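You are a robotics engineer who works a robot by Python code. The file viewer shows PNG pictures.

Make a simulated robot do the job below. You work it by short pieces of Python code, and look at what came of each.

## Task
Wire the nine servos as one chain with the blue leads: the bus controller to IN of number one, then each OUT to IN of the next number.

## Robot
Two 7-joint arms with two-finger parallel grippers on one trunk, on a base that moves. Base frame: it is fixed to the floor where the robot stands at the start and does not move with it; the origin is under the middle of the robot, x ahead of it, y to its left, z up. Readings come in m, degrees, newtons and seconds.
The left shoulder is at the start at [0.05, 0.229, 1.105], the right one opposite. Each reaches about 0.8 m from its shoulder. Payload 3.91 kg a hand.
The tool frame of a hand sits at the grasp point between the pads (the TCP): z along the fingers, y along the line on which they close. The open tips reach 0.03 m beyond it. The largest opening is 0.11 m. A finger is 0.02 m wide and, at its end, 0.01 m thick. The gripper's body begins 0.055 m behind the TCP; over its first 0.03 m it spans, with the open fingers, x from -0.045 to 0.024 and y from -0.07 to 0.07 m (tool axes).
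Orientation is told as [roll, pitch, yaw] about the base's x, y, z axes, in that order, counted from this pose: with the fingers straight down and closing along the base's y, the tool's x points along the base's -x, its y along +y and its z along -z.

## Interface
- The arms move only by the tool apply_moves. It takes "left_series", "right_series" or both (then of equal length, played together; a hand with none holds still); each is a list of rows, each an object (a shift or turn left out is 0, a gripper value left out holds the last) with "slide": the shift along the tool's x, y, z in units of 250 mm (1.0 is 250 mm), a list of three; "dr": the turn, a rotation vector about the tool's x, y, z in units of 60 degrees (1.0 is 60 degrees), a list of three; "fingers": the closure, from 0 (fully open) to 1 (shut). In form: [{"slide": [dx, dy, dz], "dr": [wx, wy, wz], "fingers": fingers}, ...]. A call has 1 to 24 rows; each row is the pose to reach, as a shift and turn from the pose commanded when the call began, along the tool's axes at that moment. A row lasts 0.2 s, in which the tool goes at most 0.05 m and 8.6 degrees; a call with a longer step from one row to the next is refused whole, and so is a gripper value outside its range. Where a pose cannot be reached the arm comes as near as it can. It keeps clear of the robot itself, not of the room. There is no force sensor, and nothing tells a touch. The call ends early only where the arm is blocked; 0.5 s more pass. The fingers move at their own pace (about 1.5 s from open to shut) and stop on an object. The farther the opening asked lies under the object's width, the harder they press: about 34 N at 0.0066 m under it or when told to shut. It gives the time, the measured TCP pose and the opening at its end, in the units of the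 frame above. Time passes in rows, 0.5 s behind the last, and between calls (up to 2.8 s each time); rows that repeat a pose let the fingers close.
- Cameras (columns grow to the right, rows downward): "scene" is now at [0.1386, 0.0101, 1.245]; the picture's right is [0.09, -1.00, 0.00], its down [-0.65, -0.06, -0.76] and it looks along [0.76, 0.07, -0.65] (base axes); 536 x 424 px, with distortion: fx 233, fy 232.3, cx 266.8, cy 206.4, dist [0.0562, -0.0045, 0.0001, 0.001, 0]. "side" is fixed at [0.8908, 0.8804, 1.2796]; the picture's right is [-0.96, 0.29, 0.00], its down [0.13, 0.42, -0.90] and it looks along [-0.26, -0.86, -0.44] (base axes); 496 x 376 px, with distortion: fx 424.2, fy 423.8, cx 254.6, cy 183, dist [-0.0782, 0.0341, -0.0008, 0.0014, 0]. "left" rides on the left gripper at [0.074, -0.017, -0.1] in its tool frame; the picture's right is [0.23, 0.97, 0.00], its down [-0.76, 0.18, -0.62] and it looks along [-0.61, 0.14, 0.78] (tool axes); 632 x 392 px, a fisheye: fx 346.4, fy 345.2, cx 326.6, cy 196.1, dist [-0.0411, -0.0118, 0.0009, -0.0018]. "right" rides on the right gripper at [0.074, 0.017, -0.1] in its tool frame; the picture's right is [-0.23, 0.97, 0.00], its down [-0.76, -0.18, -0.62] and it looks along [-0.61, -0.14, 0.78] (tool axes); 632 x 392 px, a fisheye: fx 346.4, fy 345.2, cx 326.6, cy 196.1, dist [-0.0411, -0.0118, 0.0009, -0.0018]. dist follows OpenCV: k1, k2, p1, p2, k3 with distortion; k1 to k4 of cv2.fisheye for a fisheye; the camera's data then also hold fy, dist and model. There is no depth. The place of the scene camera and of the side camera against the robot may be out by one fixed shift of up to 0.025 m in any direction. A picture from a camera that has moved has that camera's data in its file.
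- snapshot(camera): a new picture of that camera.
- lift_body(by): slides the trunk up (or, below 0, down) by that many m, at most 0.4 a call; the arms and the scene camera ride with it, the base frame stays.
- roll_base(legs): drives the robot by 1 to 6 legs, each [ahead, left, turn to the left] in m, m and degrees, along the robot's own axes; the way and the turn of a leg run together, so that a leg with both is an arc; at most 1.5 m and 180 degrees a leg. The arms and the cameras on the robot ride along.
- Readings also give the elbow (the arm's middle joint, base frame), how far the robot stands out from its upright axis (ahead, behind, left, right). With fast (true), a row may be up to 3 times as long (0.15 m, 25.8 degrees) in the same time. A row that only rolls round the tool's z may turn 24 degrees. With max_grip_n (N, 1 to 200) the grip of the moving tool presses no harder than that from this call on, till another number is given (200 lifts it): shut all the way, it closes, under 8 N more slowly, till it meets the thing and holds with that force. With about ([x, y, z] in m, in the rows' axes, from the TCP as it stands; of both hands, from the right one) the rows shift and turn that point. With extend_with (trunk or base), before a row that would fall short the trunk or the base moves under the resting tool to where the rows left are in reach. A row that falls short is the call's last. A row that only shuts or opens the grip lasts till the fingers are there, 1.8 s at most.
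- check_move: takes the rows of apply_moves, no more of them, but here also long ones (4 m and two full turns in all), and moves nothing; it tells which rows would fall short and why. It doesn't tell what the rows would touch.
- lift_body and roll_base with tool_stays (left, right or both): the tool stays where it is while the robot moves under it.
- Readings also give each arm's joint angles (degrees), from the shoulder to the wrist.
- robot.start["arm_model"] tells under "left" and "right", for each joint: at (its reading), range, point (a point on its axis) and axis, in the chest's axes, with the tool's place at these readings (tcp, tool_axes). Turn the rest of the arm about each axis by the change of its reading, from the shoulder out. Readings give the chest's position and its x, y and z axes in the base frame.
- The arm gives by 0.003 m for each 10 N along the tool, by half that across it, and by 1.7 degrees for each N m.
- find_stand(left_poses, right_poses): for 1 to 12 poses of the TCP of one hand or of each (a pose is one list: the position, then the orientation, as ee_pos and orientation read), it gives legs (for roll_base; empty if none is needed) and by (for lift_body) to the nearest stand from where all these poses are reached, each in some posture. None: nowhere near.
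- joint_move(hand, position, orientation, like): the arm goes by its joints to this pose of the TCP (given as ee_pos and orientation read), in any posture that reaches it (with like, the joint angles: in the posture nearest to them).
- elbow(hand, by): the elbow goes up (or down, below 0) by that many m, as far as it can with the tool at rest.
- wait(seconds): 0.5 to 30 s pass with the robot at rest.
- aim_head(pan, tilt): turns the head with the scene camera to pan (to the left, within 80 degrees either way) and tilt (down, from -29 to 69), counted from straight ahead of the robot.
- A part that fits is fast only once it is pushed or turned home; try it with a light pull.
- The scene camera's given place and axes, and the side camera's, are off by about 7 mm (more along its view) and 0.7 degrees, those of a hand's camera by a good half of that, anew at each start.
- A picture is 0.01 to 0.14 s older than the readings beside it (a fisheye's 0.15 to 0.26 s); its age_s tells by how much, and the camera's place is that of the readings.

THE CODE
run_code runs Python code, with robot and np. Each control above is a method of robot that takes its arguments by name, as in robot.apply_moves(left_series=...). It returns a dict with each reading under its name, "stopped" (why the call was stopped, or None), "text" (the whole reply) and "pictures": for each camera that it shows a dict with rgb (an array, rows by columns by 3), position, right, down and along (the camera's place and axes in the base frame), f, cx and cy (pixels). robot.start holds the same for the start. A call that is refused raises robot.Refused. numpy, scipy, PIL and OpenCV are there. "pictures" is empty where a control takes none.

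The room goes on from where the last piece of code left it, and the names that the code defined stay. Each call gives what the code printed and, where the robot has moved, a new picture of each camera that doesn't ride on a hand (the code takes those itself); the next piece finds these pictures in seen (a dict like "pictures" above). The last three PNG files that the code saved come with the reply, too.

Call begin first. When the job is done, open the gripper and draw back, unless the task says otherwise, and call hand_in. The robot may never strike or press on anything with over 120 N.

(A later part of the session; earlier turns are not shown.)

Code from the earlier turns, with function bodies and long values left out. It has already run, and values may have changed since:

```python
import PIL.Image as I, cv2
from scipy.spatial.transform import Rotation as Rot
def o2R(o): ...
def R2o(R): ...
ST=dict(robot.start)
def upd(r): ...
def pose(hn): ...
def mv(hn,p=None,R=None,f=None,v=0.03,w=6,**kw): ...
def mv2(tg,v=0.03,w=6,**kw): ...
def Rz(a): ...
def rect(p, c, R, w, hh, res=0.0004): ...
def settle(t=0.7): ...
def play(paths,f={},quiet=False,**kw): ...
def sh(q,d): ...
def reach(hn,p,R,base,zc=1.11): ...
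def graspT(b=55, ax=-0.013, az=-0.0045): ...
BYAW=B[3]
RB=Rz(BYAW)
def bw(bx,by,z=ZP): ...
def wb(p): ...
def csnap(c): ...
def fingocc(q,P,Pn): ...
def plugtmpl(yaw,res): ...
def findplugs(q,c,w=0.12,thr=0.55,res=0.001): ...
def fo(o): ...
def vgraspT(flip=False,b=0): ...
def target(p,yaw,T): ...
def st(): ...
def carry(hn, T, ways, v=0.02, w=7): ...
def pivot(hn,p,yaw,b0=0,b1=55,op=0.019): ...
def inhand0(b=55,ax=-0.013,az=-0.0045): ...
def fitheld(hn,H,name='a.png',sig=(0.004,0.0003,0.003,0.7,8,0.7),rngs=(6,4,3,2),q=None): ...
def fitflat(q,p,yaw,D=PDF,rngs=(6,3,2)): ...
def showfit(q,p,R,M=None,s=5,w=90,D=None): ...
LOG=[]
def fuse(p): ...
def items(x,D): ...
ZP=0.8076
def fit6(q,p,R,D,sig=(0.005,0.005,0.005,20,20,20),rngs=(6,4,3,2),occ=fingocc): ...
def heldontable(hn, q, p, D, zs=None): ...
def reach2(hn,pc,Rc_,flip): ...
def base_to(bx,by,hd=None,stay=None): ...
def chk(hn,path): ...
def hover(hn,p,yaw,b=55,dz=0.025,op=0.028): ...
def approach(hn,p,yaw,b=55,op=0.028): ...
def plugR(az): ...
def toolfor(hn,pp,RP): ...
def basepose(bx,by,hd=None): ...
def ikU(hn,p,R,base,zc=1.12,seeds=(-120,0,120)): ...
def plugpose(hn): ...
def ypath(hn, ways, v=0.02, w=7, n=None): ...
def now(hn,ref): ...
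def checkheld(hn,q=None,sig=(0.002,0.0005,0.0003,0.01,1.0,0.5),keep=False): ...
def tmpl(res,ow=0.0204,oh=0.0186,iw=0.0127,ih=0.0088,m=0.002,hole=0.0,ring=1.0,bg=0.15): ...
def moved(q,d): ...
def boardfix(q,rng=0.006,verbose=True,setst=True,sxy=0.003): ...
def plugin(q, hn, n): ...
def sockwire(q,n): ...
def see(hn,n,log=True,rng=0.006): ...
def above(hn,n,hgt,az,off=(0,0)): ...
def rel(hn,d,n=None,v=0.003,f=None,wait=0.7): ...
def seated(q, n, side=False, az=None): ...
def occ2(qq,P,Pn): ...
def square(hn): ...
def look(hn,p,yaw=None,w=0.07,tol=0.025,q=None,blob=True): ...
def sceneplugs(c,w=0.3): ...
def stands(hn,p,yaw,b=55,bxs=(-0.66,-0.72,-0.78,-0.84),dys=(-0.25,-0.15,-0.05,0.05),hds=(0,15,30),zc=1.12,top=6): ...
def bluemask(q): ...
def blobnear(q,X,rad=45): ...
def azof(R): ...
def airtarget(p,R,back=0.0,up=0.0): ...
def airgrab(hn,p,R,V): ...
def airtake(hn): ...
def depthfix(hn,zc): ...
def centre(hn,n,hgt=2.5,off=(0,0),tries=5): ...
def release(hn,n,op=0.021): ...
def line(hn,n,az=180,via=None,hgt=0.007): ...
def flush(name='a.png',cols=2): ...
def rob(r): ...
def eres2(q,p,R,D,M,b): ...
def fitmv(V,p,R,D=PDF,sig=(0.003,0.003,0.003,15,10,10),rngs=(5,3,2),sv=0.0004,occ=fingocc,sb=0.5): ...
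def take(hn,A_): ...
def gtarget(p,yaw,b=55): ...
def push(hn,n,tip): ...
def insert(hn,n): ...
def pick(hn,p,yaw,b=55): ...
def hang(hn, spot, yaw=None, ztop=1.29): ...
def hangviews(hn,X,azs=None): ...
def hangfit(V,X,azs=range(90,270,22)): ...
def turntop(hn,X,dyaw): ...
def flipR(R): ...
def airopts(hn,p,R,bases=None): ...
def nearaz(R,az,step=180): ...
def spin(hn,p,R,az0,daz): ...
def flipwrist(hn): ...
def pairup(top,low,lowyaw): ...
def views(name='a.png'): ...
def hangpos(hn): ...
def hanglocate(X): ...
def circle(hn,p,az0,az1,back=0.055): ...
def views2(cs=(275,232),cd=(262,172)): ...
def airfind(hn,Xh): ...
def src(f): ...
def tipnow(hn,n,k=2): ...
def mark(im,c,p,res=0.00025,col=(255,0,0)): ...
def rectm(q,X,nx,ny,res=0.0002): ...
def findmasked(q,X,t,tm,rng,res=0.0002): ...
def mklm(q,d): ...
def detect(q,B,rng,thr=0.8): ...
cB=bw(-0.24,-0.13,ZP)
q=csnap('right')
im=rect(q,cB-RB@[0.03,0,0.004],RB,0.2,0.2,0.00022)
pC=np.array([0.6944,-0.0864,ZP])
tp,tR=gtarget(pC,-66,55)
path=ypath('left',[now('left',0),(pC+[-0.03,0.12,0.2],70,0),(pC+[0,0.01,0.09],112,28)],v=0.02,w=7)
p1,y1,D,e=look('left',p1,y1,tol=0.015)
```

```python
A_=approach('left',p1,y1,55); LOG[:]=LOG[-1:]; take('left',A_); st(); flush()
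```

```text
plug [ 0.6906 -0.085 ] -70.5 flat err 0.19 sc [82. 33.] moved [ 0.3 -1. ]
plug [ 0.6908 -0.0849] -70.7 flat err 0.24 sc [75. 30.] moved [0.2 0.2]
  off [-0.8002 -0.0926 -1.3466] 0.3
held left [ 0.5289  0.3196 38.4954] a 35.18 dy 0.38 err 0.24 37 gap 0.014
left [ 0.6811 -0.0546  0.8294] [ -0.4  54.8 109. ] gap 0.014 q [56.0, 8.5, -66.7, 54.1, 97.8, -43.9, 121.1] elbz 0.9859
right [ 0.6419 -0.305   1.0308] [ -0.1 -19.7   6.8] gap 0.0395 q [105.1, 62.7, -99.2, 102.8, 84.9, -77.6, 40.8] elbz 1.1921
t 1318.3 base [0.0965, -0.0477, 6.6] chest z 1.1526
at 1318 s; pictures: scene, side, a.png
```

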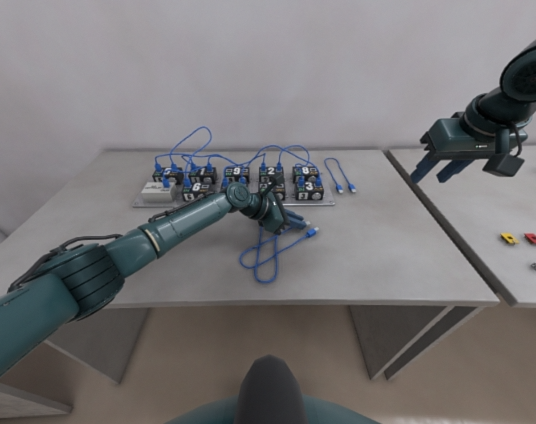

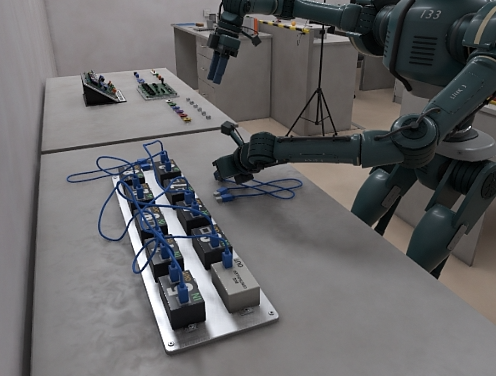

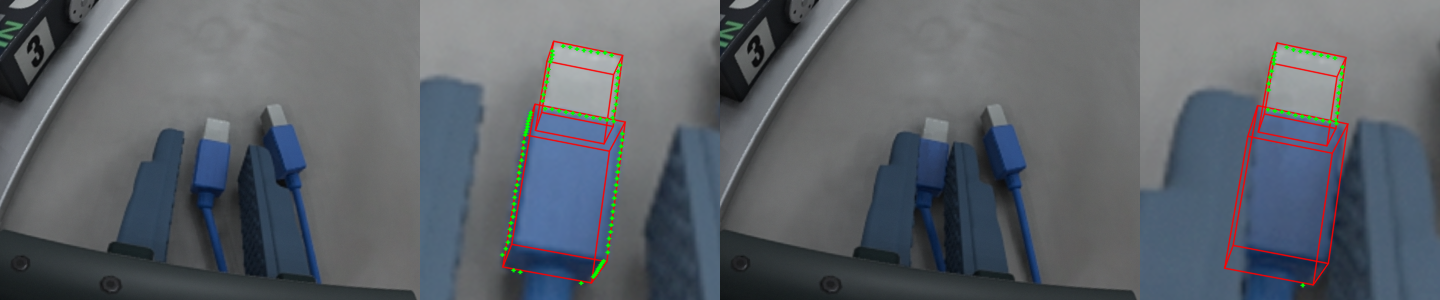

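```python
n0=now('left',109)
ways=[n0,(bw(-0.185,-0.185,0.87),107,50),(bw(-0.22,-0.12,0.95),100,40),(bw(-0.26,-0.02,0.97),92,30),(bw(-0.28,0.08,0.94),88,20)]
play({'left':ypath('left',ways,v=0.012,w=4)}); views2((250,235),(290,195)); flush()
```

```text
at 1327 s; pictures: scene, side, a.png
```

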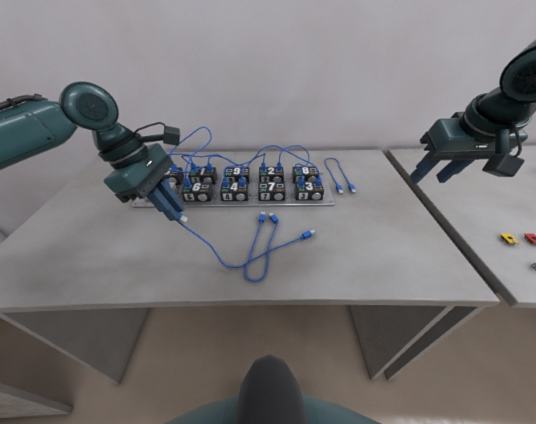

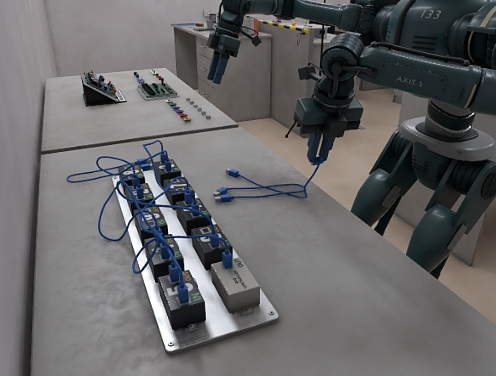

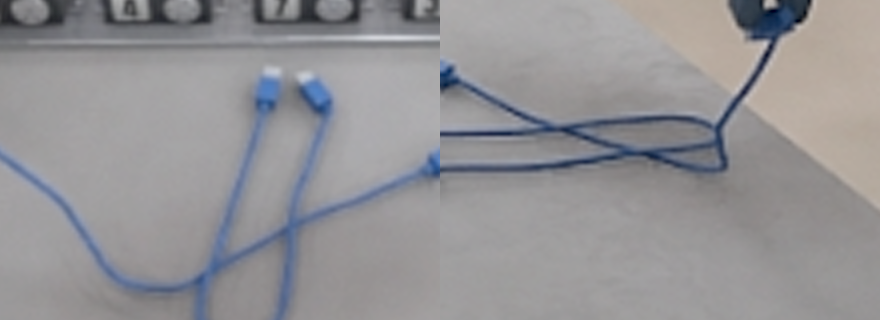

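```python
ways=[now('left',88),(bw(-0.25,0.20,0.95),85,20),(bw(-0.24,0.28,0.97),85,20)]
play({'left':ypath('left',ways,v=0.008,w=4)}); views2((230,235),(290,195)); flush()
```

```text
at 1334 s; pictures: scene, side, a.png
```

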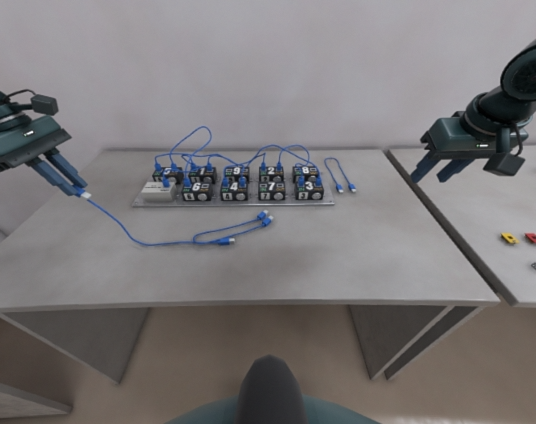

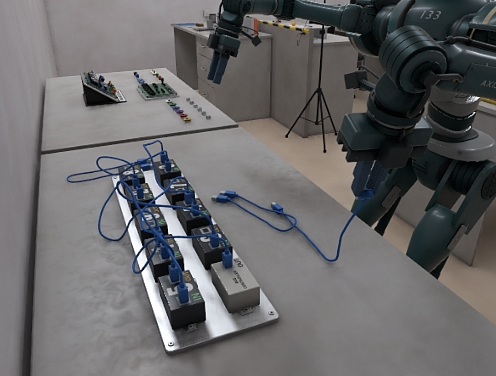

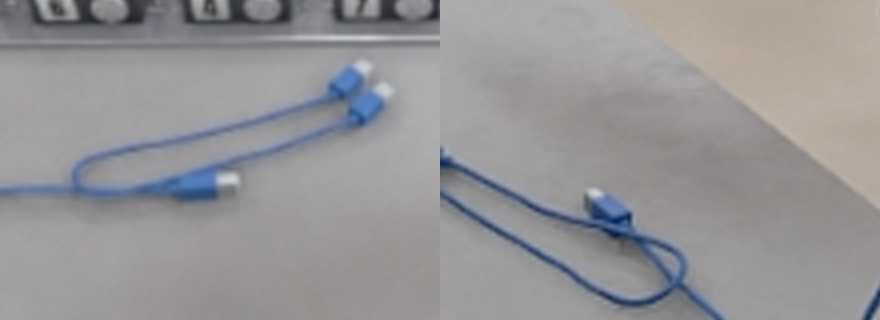

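```python
ways=[now('left',85),(bw(-0.33,0.29,0.97),85,20),(bw(-0.35,0.35,0.98),85,20)]
print(chk('left',ypath('left',ways,v=0.03,w=8))[:300])
play({'left':ypath('left',ways,v=0.007,w=4)}); views2((220,235),(290,215)); flush()
```

```text
every row is in reach
at 1340 s; pictures: scene, side, a.png
```

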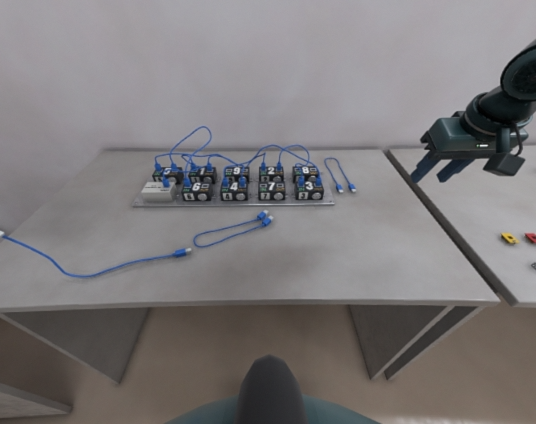

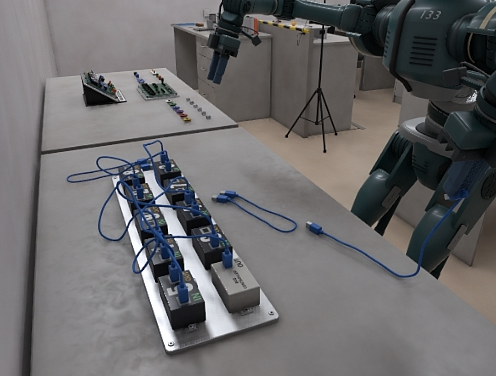

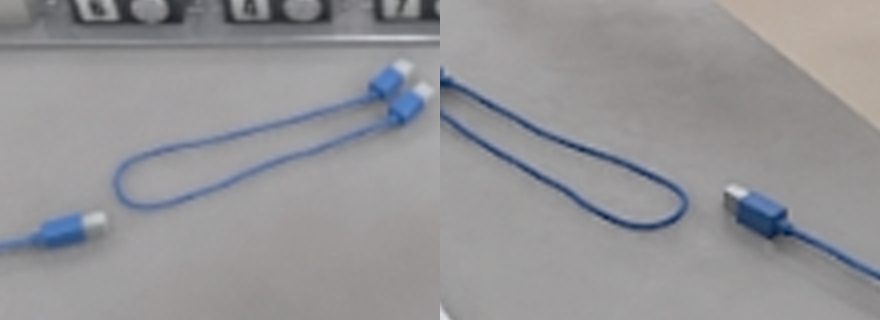

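```python
Xh=hang('left',bw(-0.28,0.17,0),yaw=84)
pn,yn,bn=now('left',84); play({'left':ypath('left',[(pn,yn,bn),(pn+RB@[0,-0.24,0],84,70)],v=0.008)}); settle(4)
Xh=hanglocate(hangpos('left')); print(Xh); st(); views2(); flush()
```

```text
SHORT left 0.0031 0.2
SHORT left 0.0031 0.5
fixed cams [0.5669 0.0129 0.8805] [-0.005 -0.026 -0.011] [array([ 0.6, -0.9]), array([0.8, 0.6])]
[0.5669 0.0129 0.8805]
left [0.5687 0.0115 1.3047] [-0.8 70.2 83.1] gap 0.014 q [95.4, 24.1, -54.7, 72.1, 135.2, -77.3, 137.3] elbz 1.1898
right [ 0.6417 -0.3048  1.0295] [ -0.1 -19.7   6.8] gap 0.0395 q [106.1, 62.6, -100.1, 102.8, 85.4, -77.5, 40.8] elbz 1.1926
t 1364.7 base [0.0965, -0.0477, 6.6] chest z 1.1513
at 1365 s; pictures: scene, side, a.png
```

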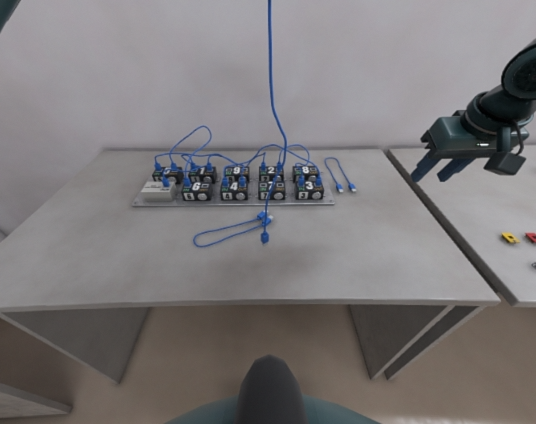

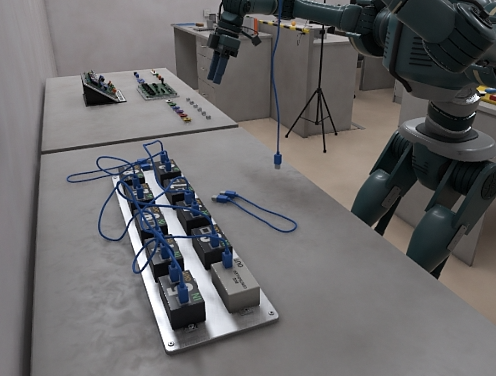

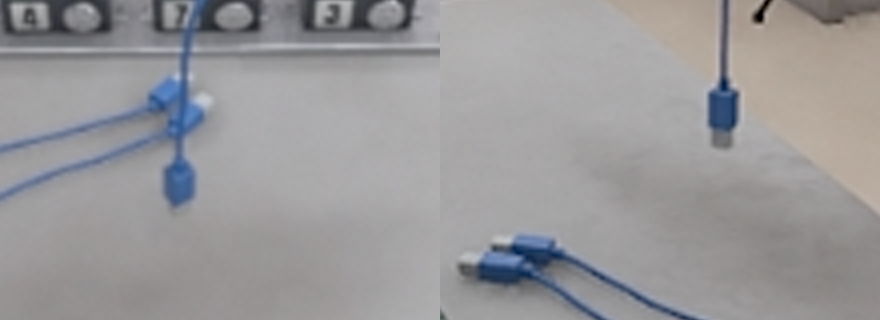

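```python
settle(3); Xh=hanglocate(Xh); q0=airfind('right',Xh); st(); flush()
```

```text
fixed cams [0.5667 0.0131 0.8809] [-0.  0.  0.] [array([ 0.5, -0.8]), array([0.7, 0.5])]
centre [0.5678 0.0144 0.8779] [array([0.4, 1.3]), array([-0. , -1.4])]
[(41, 156), (41, 156), (49, 138), (124, 113), (124, 108), (150, 94), (163, 88), (93, 79), (82, 70)]
p [0.5655 0.0121 0.8669] axis [-0.0195  0.0075 -0.9998] az -139.0
p [0.5652 0.0121 0.8673] axis [-0.0186  0.0069 -0.9998] az -139.1 231
  off [ 0.6 -1.   0.7] [1.  0.8 0.2] az -140.3 302 73
left [0.5686 0.0113 1.3047] [-0.8 70.2 83.2] gap 0.014 q [96.3, 23.8, -54.9, 71.2, 135.7, -77.7, 137.4] elbz 1.1892
right [ 0.5516 -0.0009  0.9004] [  1.1 -34.2  40.1] gap 0.0398 q [95.8, 25.7, -113.1, 113.2, 52.3, -51.8, 71.1] elbz 1.1643
t 1380.9 base [0.0965, -0.0477, 6.6] chest z 1.1455
at 1381 s; pictures: scene, side, a.png
```

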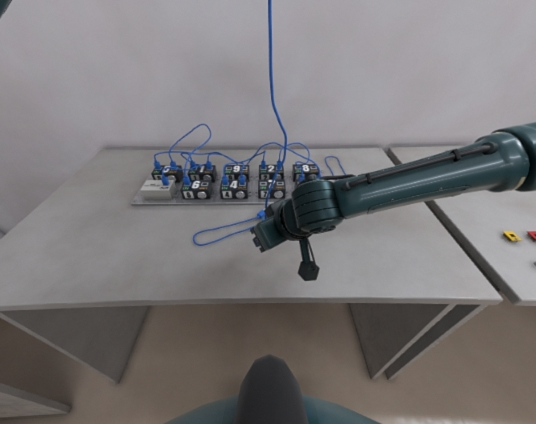

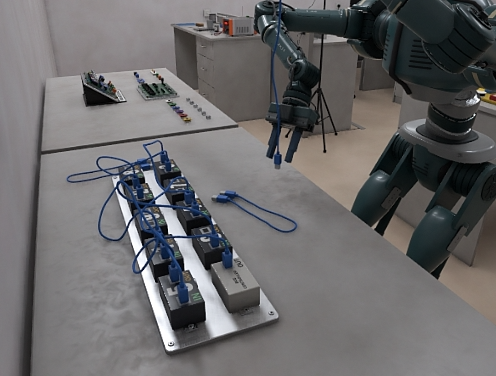

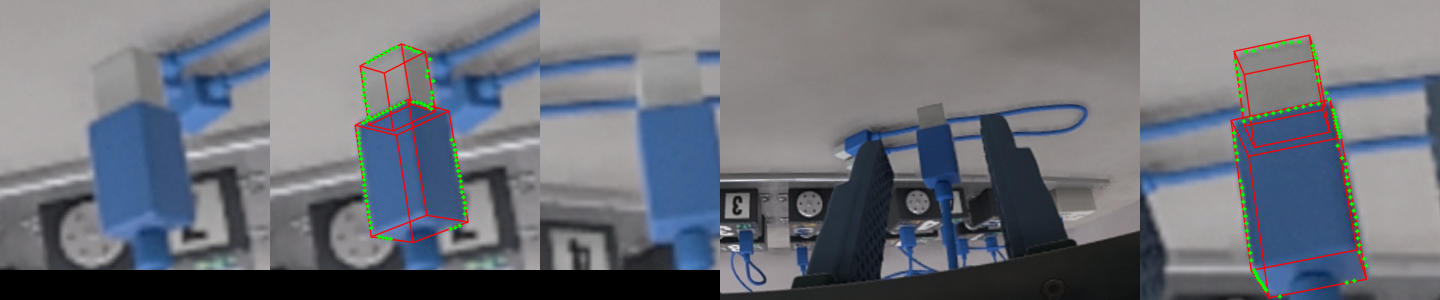

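```python
airtake('right'); pairup('left','right',40); checkheld('left',sig=(0.002,0.001,1e-5,0.01,0.01,0.01),keep=True); st()
base_to(-0.64,0.0)
mv2({'left':above('left','6o',0.06,180,(-0.02,0)),'right':above('right','6o',0.09,180,(-0.05,-0.21))},v=0.02)
mv('left',*above('left','6o',0.03,180,(-0.01,0)),v=0.01)
q,tip,ob=see('left','6o'); flush()
```

```text
check right shift [ 0.1307 -0.1812 -0.0001] rot [ 0.  0. -0.] err 0.18 34 gap 0.0138
[ 3.1604  0.1812 37.9004] 34.24675909019468
check left shift [-0.082   0.2535  0.0003] rot [-0. -0.  0.] err 0.41 36 gap 0.014
left [0.5525 0.1706 1.061 ] [ -0.5 -35.    7. ] gap 0.014 q [96.5, 48.0, -84.2, 121.3, 65.8, -86.1, 73.1] elbz 1.1781
right [ 0.5516 -0.0406  1.0326] [  0.2 -35.3   7. ] gap 0.0138 q [109.1, 25.0, -102.1, 118.3, 67.8, -80.6, 96.6] elbz 1.2433
t 1394.5 base [0.0965, -0.0477, 6.6] chest z 1.1514
base [-0.6391  0.0005] 7.1 0]
fix [-0.3 -0.   0.8] [0.   0.04 0.05] ['6o', '7i', '7o', '9i', '9o', 'L6'] rms 0.05
  tip [-11.37   0.25  29.54] tilt [ 0.1  -0.17] turn -0.2 gap 0.014
at 1403 s; pictures: scene, side, a.png
```

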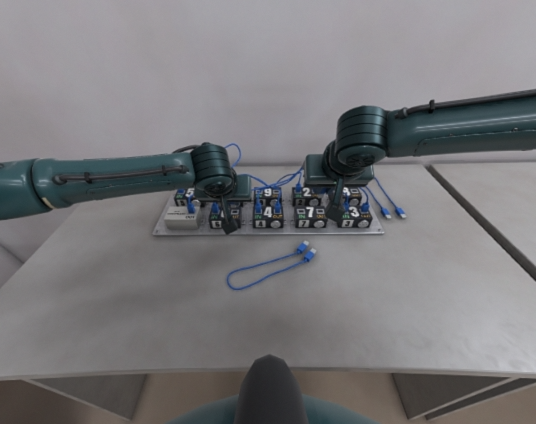

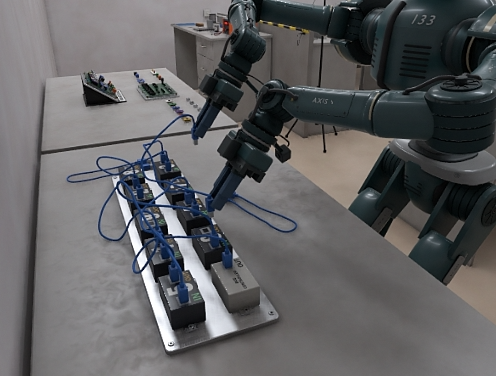

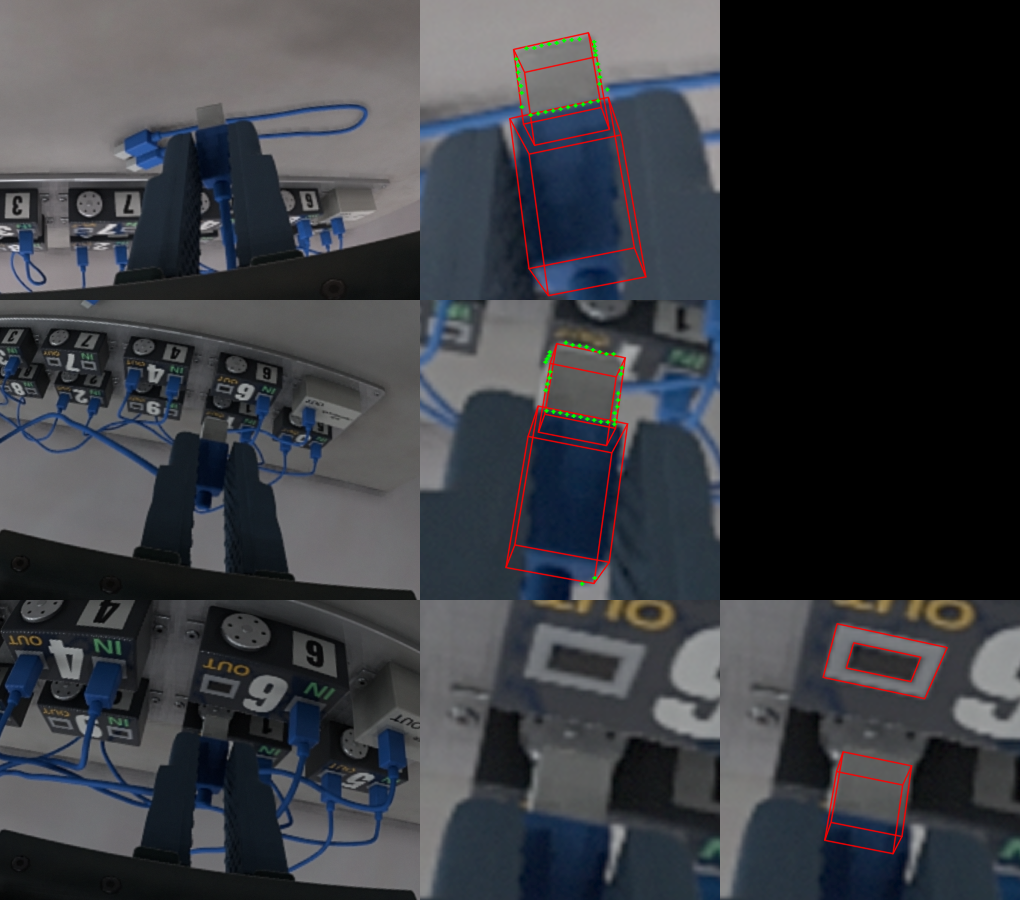

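```python
line('left','6o'); ok=insert('left','6o'); print(ok)
if ok: release('left','6o')
flush()
```

```text
fix [-0.7  0.1  0.5] [-0.    0.04  0.06] ['7i', '9i', '9o', 'L6'] rms 0.05
  tip [0.75 0.25 5.39] tilt [ 0.11 -0.17] turn 0.3 gap 0.014
centred [-0.3  -0.24  3.34] [ 0.1 -0.1] 0.4 ['7i', '9i', '9o', 'L6']
-2.2>(-0.0 0.2 -1.8) -3.4>(-0.2 0.3 -2.2) -4.6>(-0.1 0.4 -2.5) -5.8>(-0.1 0.5 -4.8) -11.8>(-0.0 0.5 -6.8) -14.8>(-0.0 0.1 -9.8) -17.8>(-0.1 0.1 -11.6) -20.8>(-0.1 -0.1 -11.7) -10.9>(-0.2 -0.1 -11.5)
HOME -11.75
True
seat 6o [-0.04 -0.54  0.53] err 0.29 69
at 1431 s; pictures: scene, side, a.png
```

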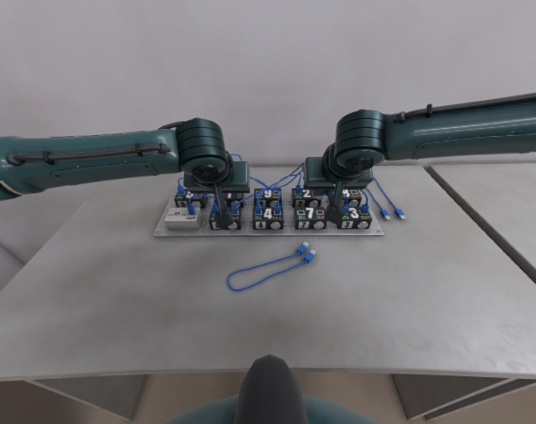

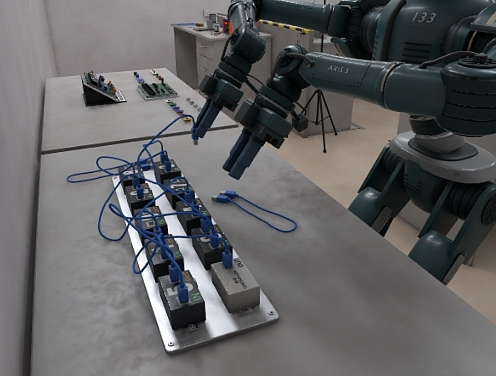

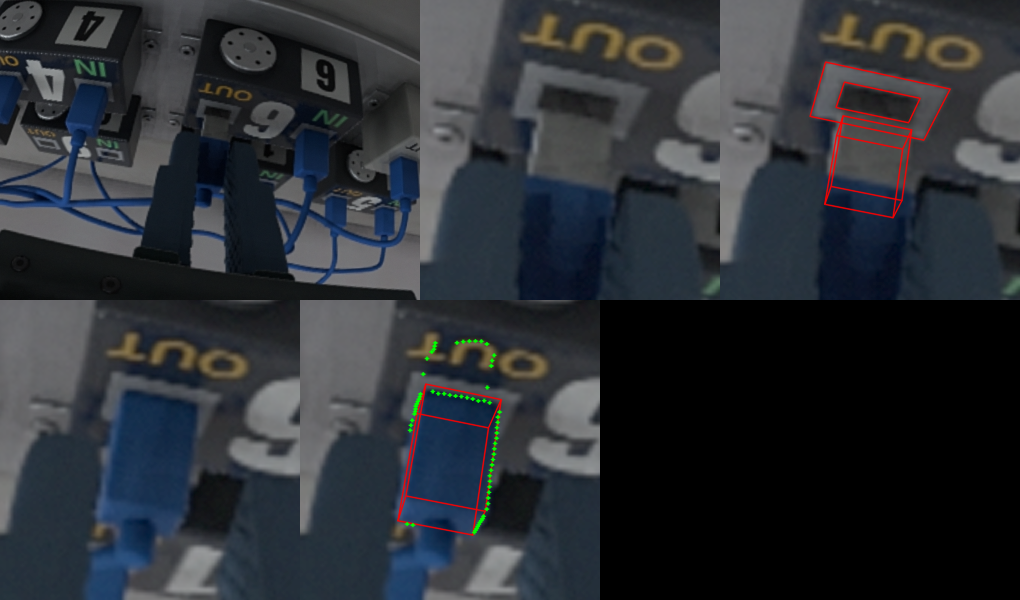

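```python
p,R=pose('left'); mv('left',bw(-0.16,0.26,1.05),R)
mv('right',*above('right','7i',0.06,180,(-0.025,0)),v=0.015)
mv('right',*above('right','7i',0.028,180,(-0.01,0)),v=0.01)
q,tip,ob=see('right','7i'); mklm(q,'7'); line('right','7i'); flush()
```

```text
fix [-0.1  0.  -0.8] [0.03 0.03 0.09] ['7i', '7o', '9i', '9o', '8i', '8o'] rms 0.03
  tip [-8.88 -0.08 26.4 ] tilt [ 0.18 -0.46] turn 0.02 gap 0.0138
landmark 7 0.99
fix [-0.1 -0.  -0.5] [ 0.04  0.03 -0.  ] ['7o', '9i', '9o', '8i', '8o', 'L7'] rms 0.05
  tip [ 1.13 -0.3   4.99] tilt [0.17 0.04] turn 0.01 gap 0.0138
at 1441 s; pictures: scene, side, a.png
```

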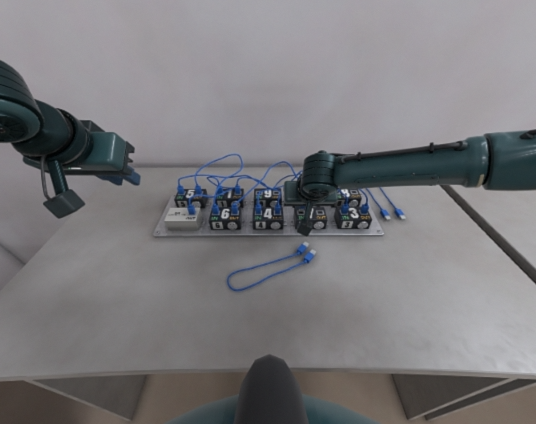

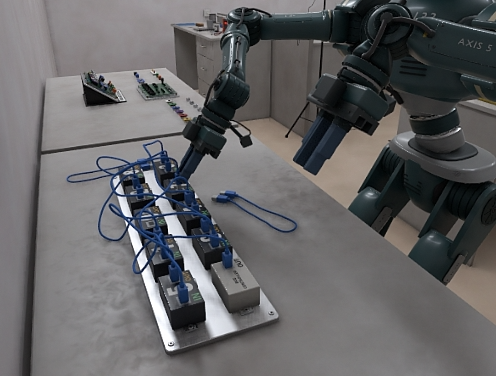

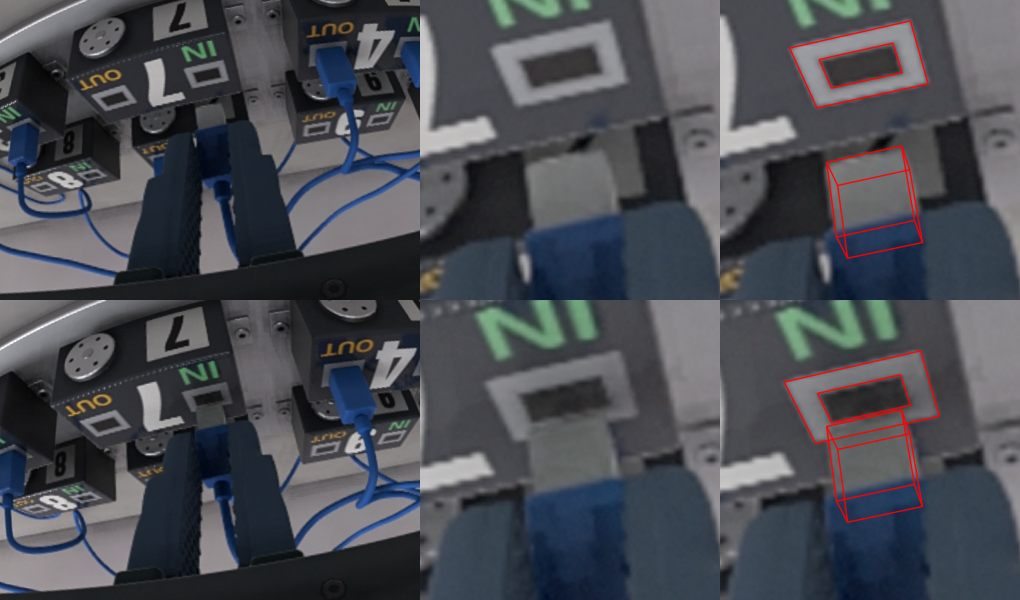

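```python
ok=insert('right','7i'); print(ok)
if ok:
    release('right','7i'); mv('right',bw(-0.22,-0.36,1.04),o2R([0,-20,BYAW]))
    for f in sceneplugs(bw(-0.14,-0.1,ZP),0.12)[:3]: print(f,wb(f[0]))
flush()
```

```text
centred [-0.41 -0.1   2.31] [0.2 0. ] 0.0 ['7o', '9i', '9o', '8i', '8o', 'L7']
-2.2>(-0.6 -0.1 -0.2) -3.4>(-1.6 0.1 -2.5) -4.6>(-1.6 0.2 -2.9) -5.8>(-1.7 0.3 -4.5) -11.8>(-1.6 0.4 -6.8) -14.8>(-1.7 0.5 -7.7) -17.8>(-1.8 0.6 -11.6) -20.8>(-1.7 0.5 -11.9) -11.1>(-1.6 0.5 -11.9)
HOME -11.86
True
seat 7i [-0.15  0.46  0.42] err 0.21 64
(array([0.7107, 0.0155, 0.8076]), -36.0, 1.1190296411514282) [-0.1412 -0.1092]
(array([0.7343, 0.0345, 0.8076]), -30.0, 1.1047463417053223) [-0.1155 -0.0932]
(array([0.6762, 0.0339, 0.8076]), 162.0, 0.9506496787071228) [-0.1732 -0.0869]
at 1468 s; pictures: scene, side, a.png
```

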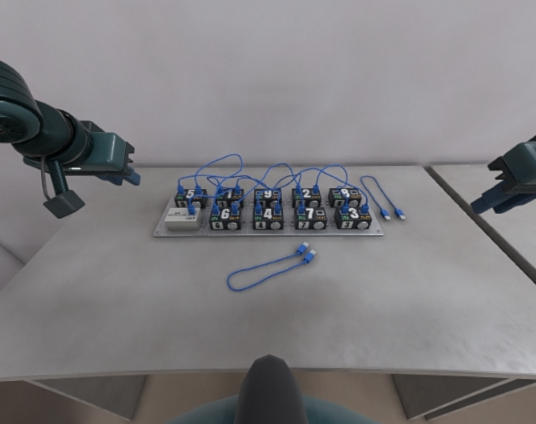

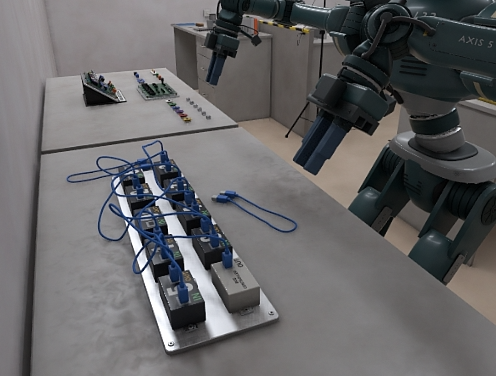

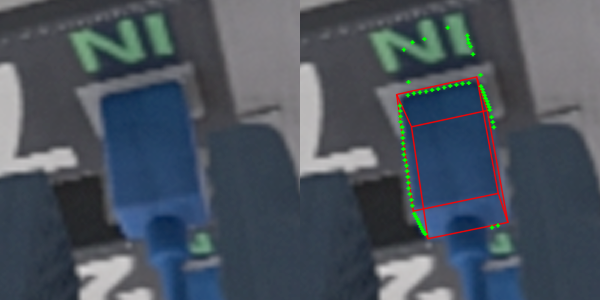

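```python
base_to(-0.74,-0.12)
pB=np.array([0.7107,0.0155,ZP]); tp,tR=gtarget(pB,-36,55)
path=ypath('left',[now('left',0),(pB+[-0.06,0.10,0.2],80,0),(pB+[-0.01,0.01,0.09],142,28)],v=0.02,w=7)
t=chk('left',path[::2][:20]+[path[-1],(tp+[0,0,0.03],tR),(tp,tR)]); print(t[:1200])
```

```text
base [-0.7396 -0.1189] 6.7 0]
every row is in reach
at 1470 s; pictures: scene, side
```

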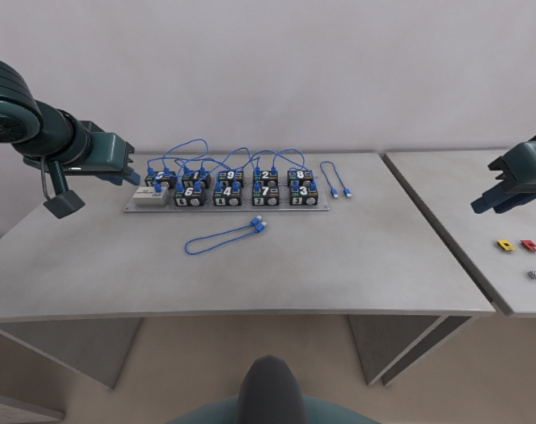

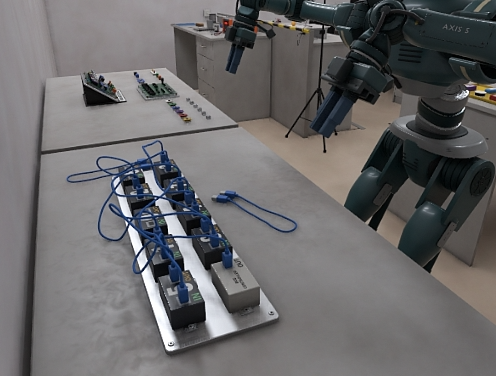

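```python
r=play({'left':path},{'left':fo(0.026)}); st(); q=csnap('left'); print(findplugs(q,pB,0.12,0.9))
p1,y1,D,e=look('left',pB,-36,tol=0.015,q=q); p2,y2,D2,e2=look('left',np.array([0.7343,0.0345,ZP]),-30,tol=0.015,q=q); print(Rz(y1).T@(p2-p1))
LOG.append(rect(q,pB,Rz(y1),0.12,0.12,0.0003)); flush()
```

```text
left [0.6883 0.0367 0.931 ] [  0.1  28.  142.1] gap 0.0258 q [48.5, 5.4, -32.2, 81.5, 35.4, -92.2, 172.4] elbz 0.9638
right [ 0.5746 -0.3764  1.0378] [  0.  -19.6   6.4] gap 0.0203 q [113.3, 81.8, -103.1, 120.5, 85.6, -81.7, 39.3] elbz 1.18
t 1475.9 base [0.1177, -0.0653, 6.7] chest z 1.1578
[(array([0.6958, 0.0152, 0.8076]), -42.0, 1.1850268840789795)]
plug [0.6973 0.0162] -32.9 flat err 0.15 sc [77. 33.] moved [-13.4   0.7]
plug [0.7205 0.0333] -31.9 flat err 0.13 sc [54. 33.] moved [-13.8  -1.2]
[0.0102 0.0269 0.    ]
at 1476 s; pictures: scene, side, a.png
```

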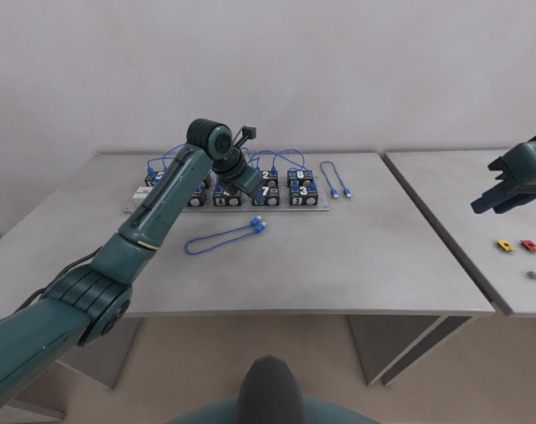

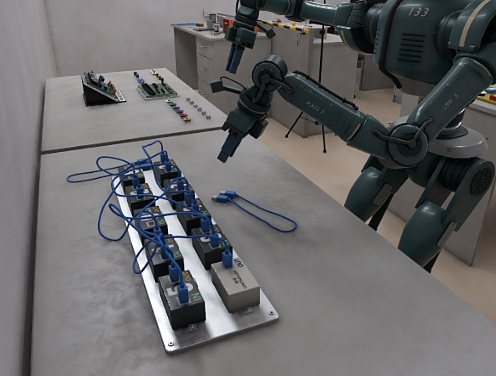

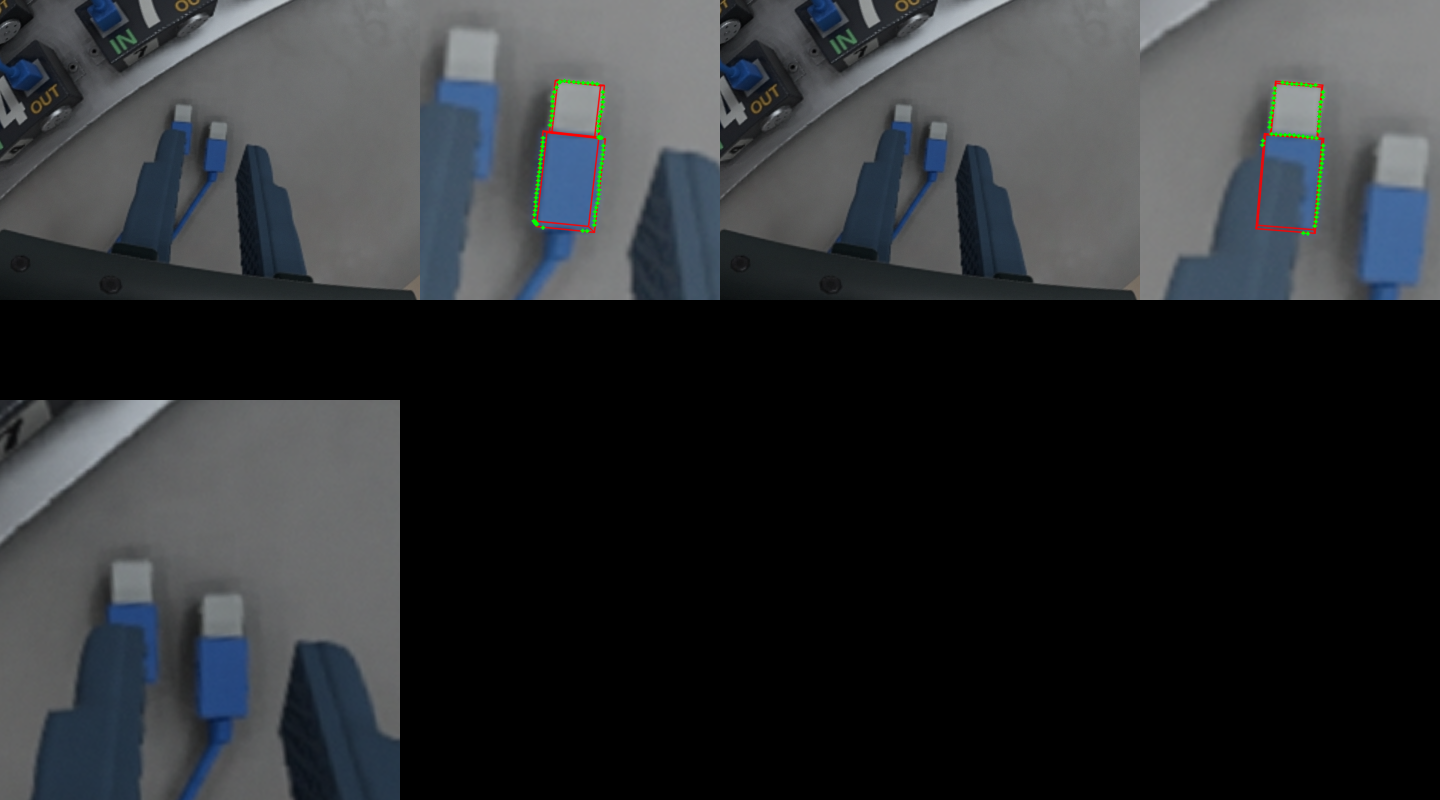

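```python
tp,tR=gtarget(p1,y1,55); off=Rz(y1)[:,1]*-0.0045
print(chk('left',[(tp+[0,0,0.025]+off,tR),(tp+off,tR),(tp,tR)])[:600])
r=mv('left',tp+[0,0,0.02]+off,tR,f=fo(0.026),v=0.015); st()
p1,y1,D,e=look('left',p1,y1,tol=0.012); flush()
```

```text
every row is in reach
SHORT left 0.003 0.2
left [0.6659 0.0305 0.8499] [  0.3  54.9 147.3] gap 0.0258 q [17.0, -4.4, -13.7, 93.6, 23.5, -61.2, 153.0] elbz 0.8704
right [ 0.5746 -0.3764  1.0378] [  0.  -19.6   6.4] gap 0.0203 q [113.3, 81.8, -103.1, 120.5, 85.6, -81.7, 39.3] elbz 1.18
t 1478.2 base [0.1177, -0.0653, 6.7] chest z 1.1579
plug [0.6973 0.0169] -33.4 flat err 0.2 sc [48. 38.] moved [0.1 0.6]
at 1478 s; pictures: scene, side, a.png
```

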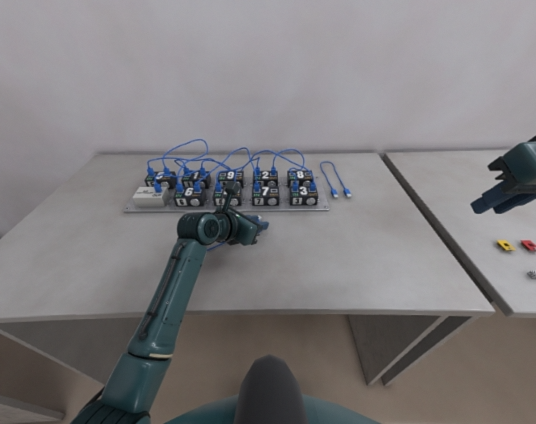

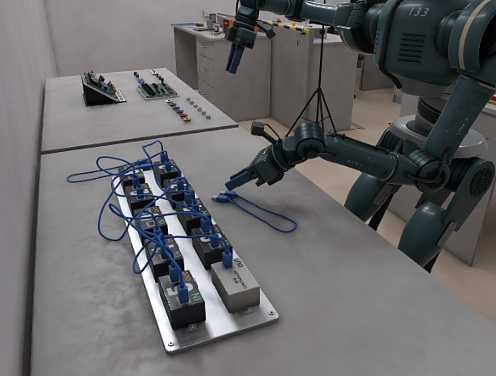

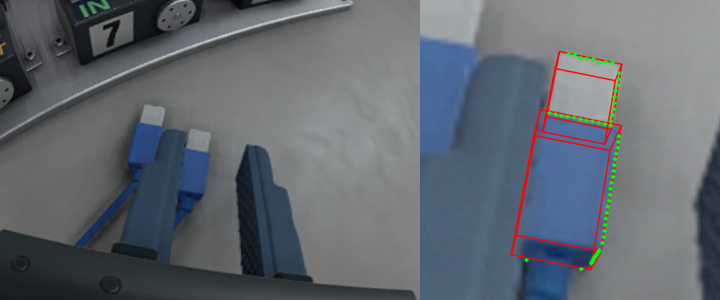

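```python
print(ST['left_elbow'], wb(ST['left_elbow']), [j['range'] for j in robot.start['arm_model']['left']['joints']] if 'joints' in robot.start['arm_model']['left'] else robot.start['arm_model']['left'].keys())
r=upd(robot.elbow(hand='left',by=0.04)); settle(); st(); print(wb(ST['left_elbow']))
```

```text
[0.2498, 0.1544, 0.8704] [-0.5823  0.0835] dict_keys(['at', 'range', 'point', 'axis', 'slides', 'tcp', 'tool_axes'])
left [0.6659 0.0305 0.85  ] [  0.4  54.9 147.3] gap 0.0258 q [23.7, 11.7, -31.2, 93.7, 29.5, -53.2, 172.2] elbz 0.8844
right [ 0.5746 -0.3763  1.0378] [  0.  -19.6   6.4] gap 0.0203 q [113.4, 81.8, -103.0, 120.4, 85.6, -81.8, 39.3] elbz 1.1774
t 1480.0 base [0.1177, -0.0653, 6.7] chest z 1.1574
[-0.5517  0.1621]
at 1480 s; pictures: scene, side
```

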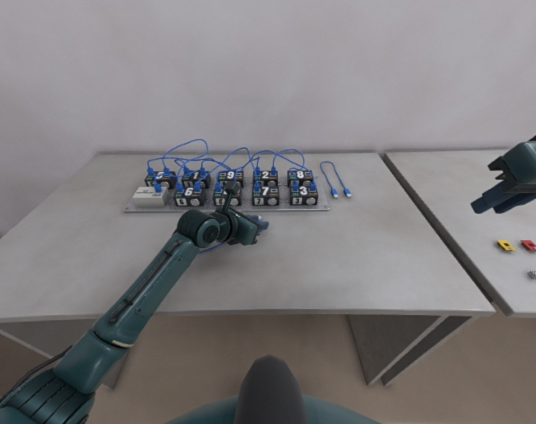

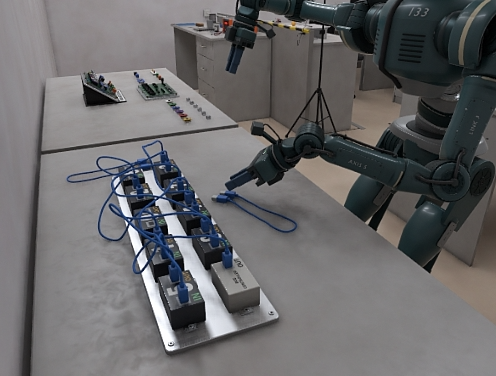

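```python
tp,tR=gtarget(p1,y1,55); off=Rz(y1)[:,1]*-0.0045
mv('left',tp+off,tR,v=0.005); mv('left',tp,tR,v=0.002)
def finish_approach(hn,p,yaw,b=55):
    for k in range(3):
        q=csnap(hn); zs=[q['tp'][2]]; p,yaw,D,e=look(hn,p,yaw,q=q,blob=False); tp,tR=gtarget(p,yaw,b); d=tp-q['tp']; da=np.degrees(Rot.from_matrix(q['tR'].T@tR).magnitude())
        print('  off',d*1000,round(da,1))
        if np.linalg.norm(d)<0.0016 and da<2: break
        if k<2: LOG.pop(); mv(hn,tp,tR,v=0.005)
    return p,yaw,D,zs
A_=finish_approach('left',p1,y1); take('left',A_); st(); flush()
```

```text
plug [0.6967 0.0171] -33.5 flat err 0.23 sc [76. 33.] moved [-0.6  0.2]
  off [-1.2407 -0.7456 -0.1067] 0.4
held left [ 1.0508  0.1979 37.5406] a 34.96 dy 0.18 err 0.21 37 gap 0.0136
left [0.6722 0.0364 0.8284] [ -0.5  55.  146.4] gap 0.0136 q [18.9, 1.9, -19.3, 89.5, 28.0, -55.0, 156.4] elbz 0.8687
right [ 0.5746 -0.3763  1.0378] [  0.  -19.6   6.4] gap 0.0203 q [113.4, 81.8, -103.0, 120.4, 85.6, -81.8, 39.3] elbz 1.175
t 1485.8 base [0.1177, -0.0653, 6.7] chest z 1.1572
at 1486 s; pictures: scene, side, a.png
```

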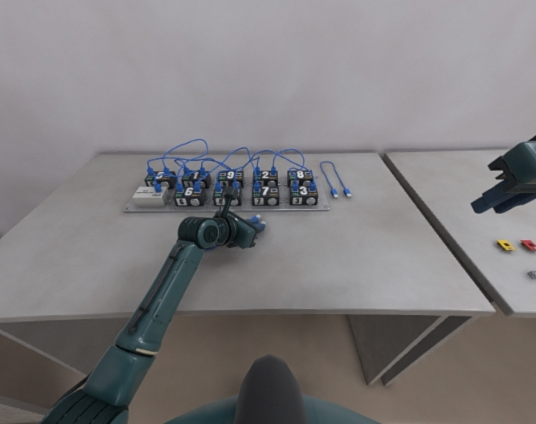

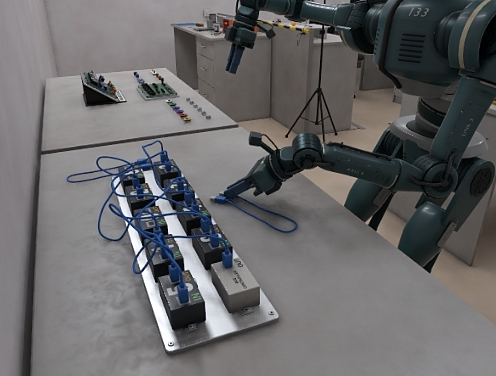

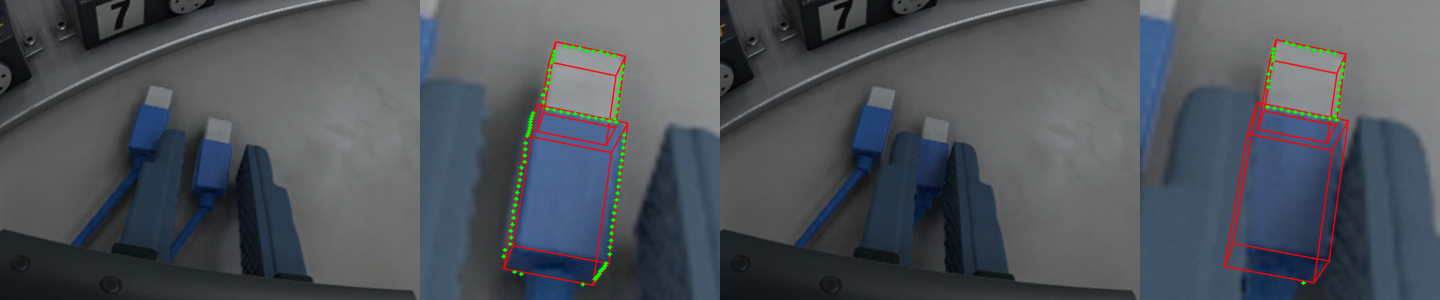

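```python
n0=now('left',146)
r=play({'left':ypath('left',[n0,(n0[0]+[-0.01,0,0.04],140,52),(bw(-0.22,-0.04,0.95),100,40),(bw(-0.24,-0.04,1.0),84,40)],v=0.012,w=5)}); st()
Xh=hang('left',bw(-0.26,-0.09,0),yaw=84); settle(4); Xh=hanglocate(hangpos('left')); print(Xh); st(); views2(); flush()
```

```text
left [0.6065 0.0962 1.0297] [ 0.1 40.1 84.1] gap 0.0136 q [57.0, 20.7, -27.7, 82.6, 84.3, -107.9, 124.6] elbz 1.013
right [ 0.5746 -0.3764  1.0378] [  0.  -19.6   6.4] gap 0.0203 q [113.3, 81.8, -103.1, 120.5, 85.6, -81.7, 39.3] elbz 1.1803
t 1491.2 base [0.1177, -0.0653, 6.7] chest z 1.1577
SHORT left 0.0035 0.3
fixed cams [ 0.5986 -0.0103  0.8809] [ 0.008 -0.03  -0.009] [array([ 0.4, -0.6]), array([0.6, 0.4])]
[ 0.5986 -0.0103  0.8809]
left [ 0.5866 -0.0084  1.3031] [-1.  70.  82.8] gap 0.0136 q [83.2, 12.1, -28.5, 73.5, 111.5, -91.0, 146.5] elbz 1.135
right [ 0.5746 -0.3763  1.0378] [  0.  -19.6   6.4] gap 0.0203 q [113.4, 81.7, -103.0, 120.4, 85.7, -81.9, 39.3] elbz 1.1775
t 1506.8 base [0.1177, -0.0653, 6.7] chest z 1.1569
at 1507 s; pictures: scene, side, a.png
```

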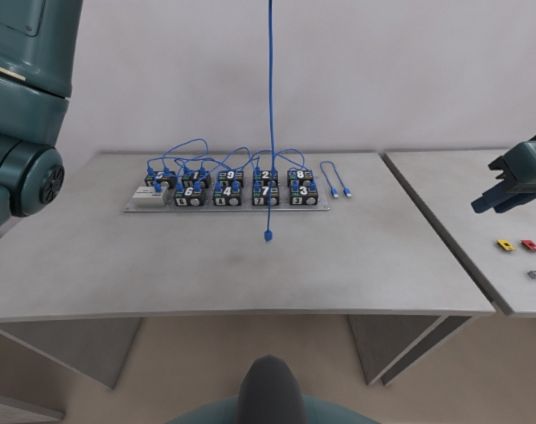

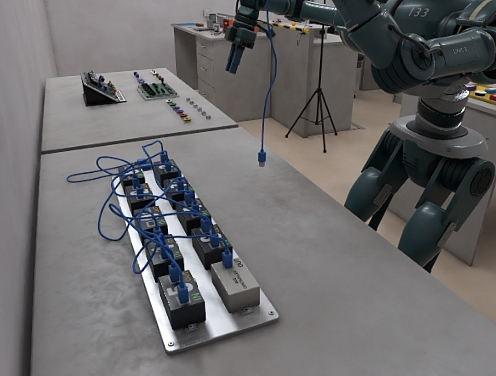

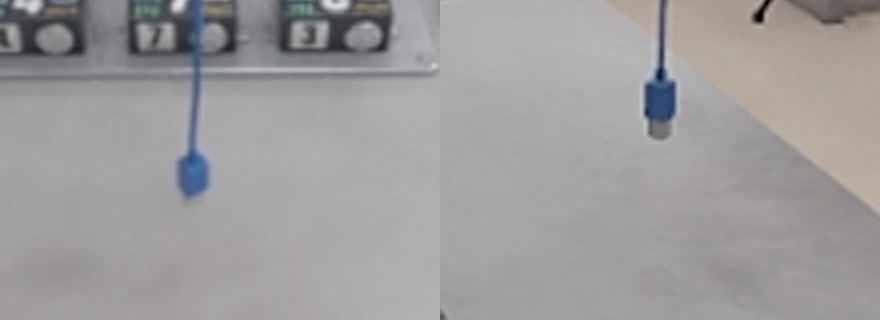

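```python
r=upd(robot.elbow(hand='left',by=0.05)); settle(3); Xh=hanglocate(Xh); q0=airfind('right',Xh); st(); flush()
```

```text
fixed cams [ 0.5987 -0.0104  0.8809] [ 0. -0.  0.] [array([ 0.4, -0.6]), array([0.6, 0.4])]
centre [ 0.5971 -0.0106  0.8812] [array([0.4, 1.3]), array([-0. , -1.3])]
[(41, 160), (41, 160), (50, 152), (50, 149), (50, 148), (125, 114), (124, 110), (154, 108), (151, 103)]
p [ 0.5972 -0.0107  0.8676] axis [-0.0133 -0.0007 -0.9999] az -139.2
p [ 0.5974 -0.0109  0.8676] axis [-0.0058 -0.0014 -1.    ] az -139.6 245
  off [-1.  -0.8  1.6] [0.9 0.4 0.4] az -140.5 325 82
left [ 0.5874 -0.0091  1.303 ] [-0.2 70.2 83.5] gap 0.0136 q [82.0, 12.4, -28.4, 74.4, 111.5, -90.6, 146.5] elbz 1.138
right [ 0.5848 -0.0236  0.8992] [  0.  -34.6  40.3] gap 0.0398 q [95.3, 24.9, -116.7, 110.6, 49.1, -48.7, 72.7] elbz 1.1804
t 1524.8 base [0.1177, -0.0653, 6.7] chest z 1.1633
at 1525 s; pictures: scene, side, a.png
```

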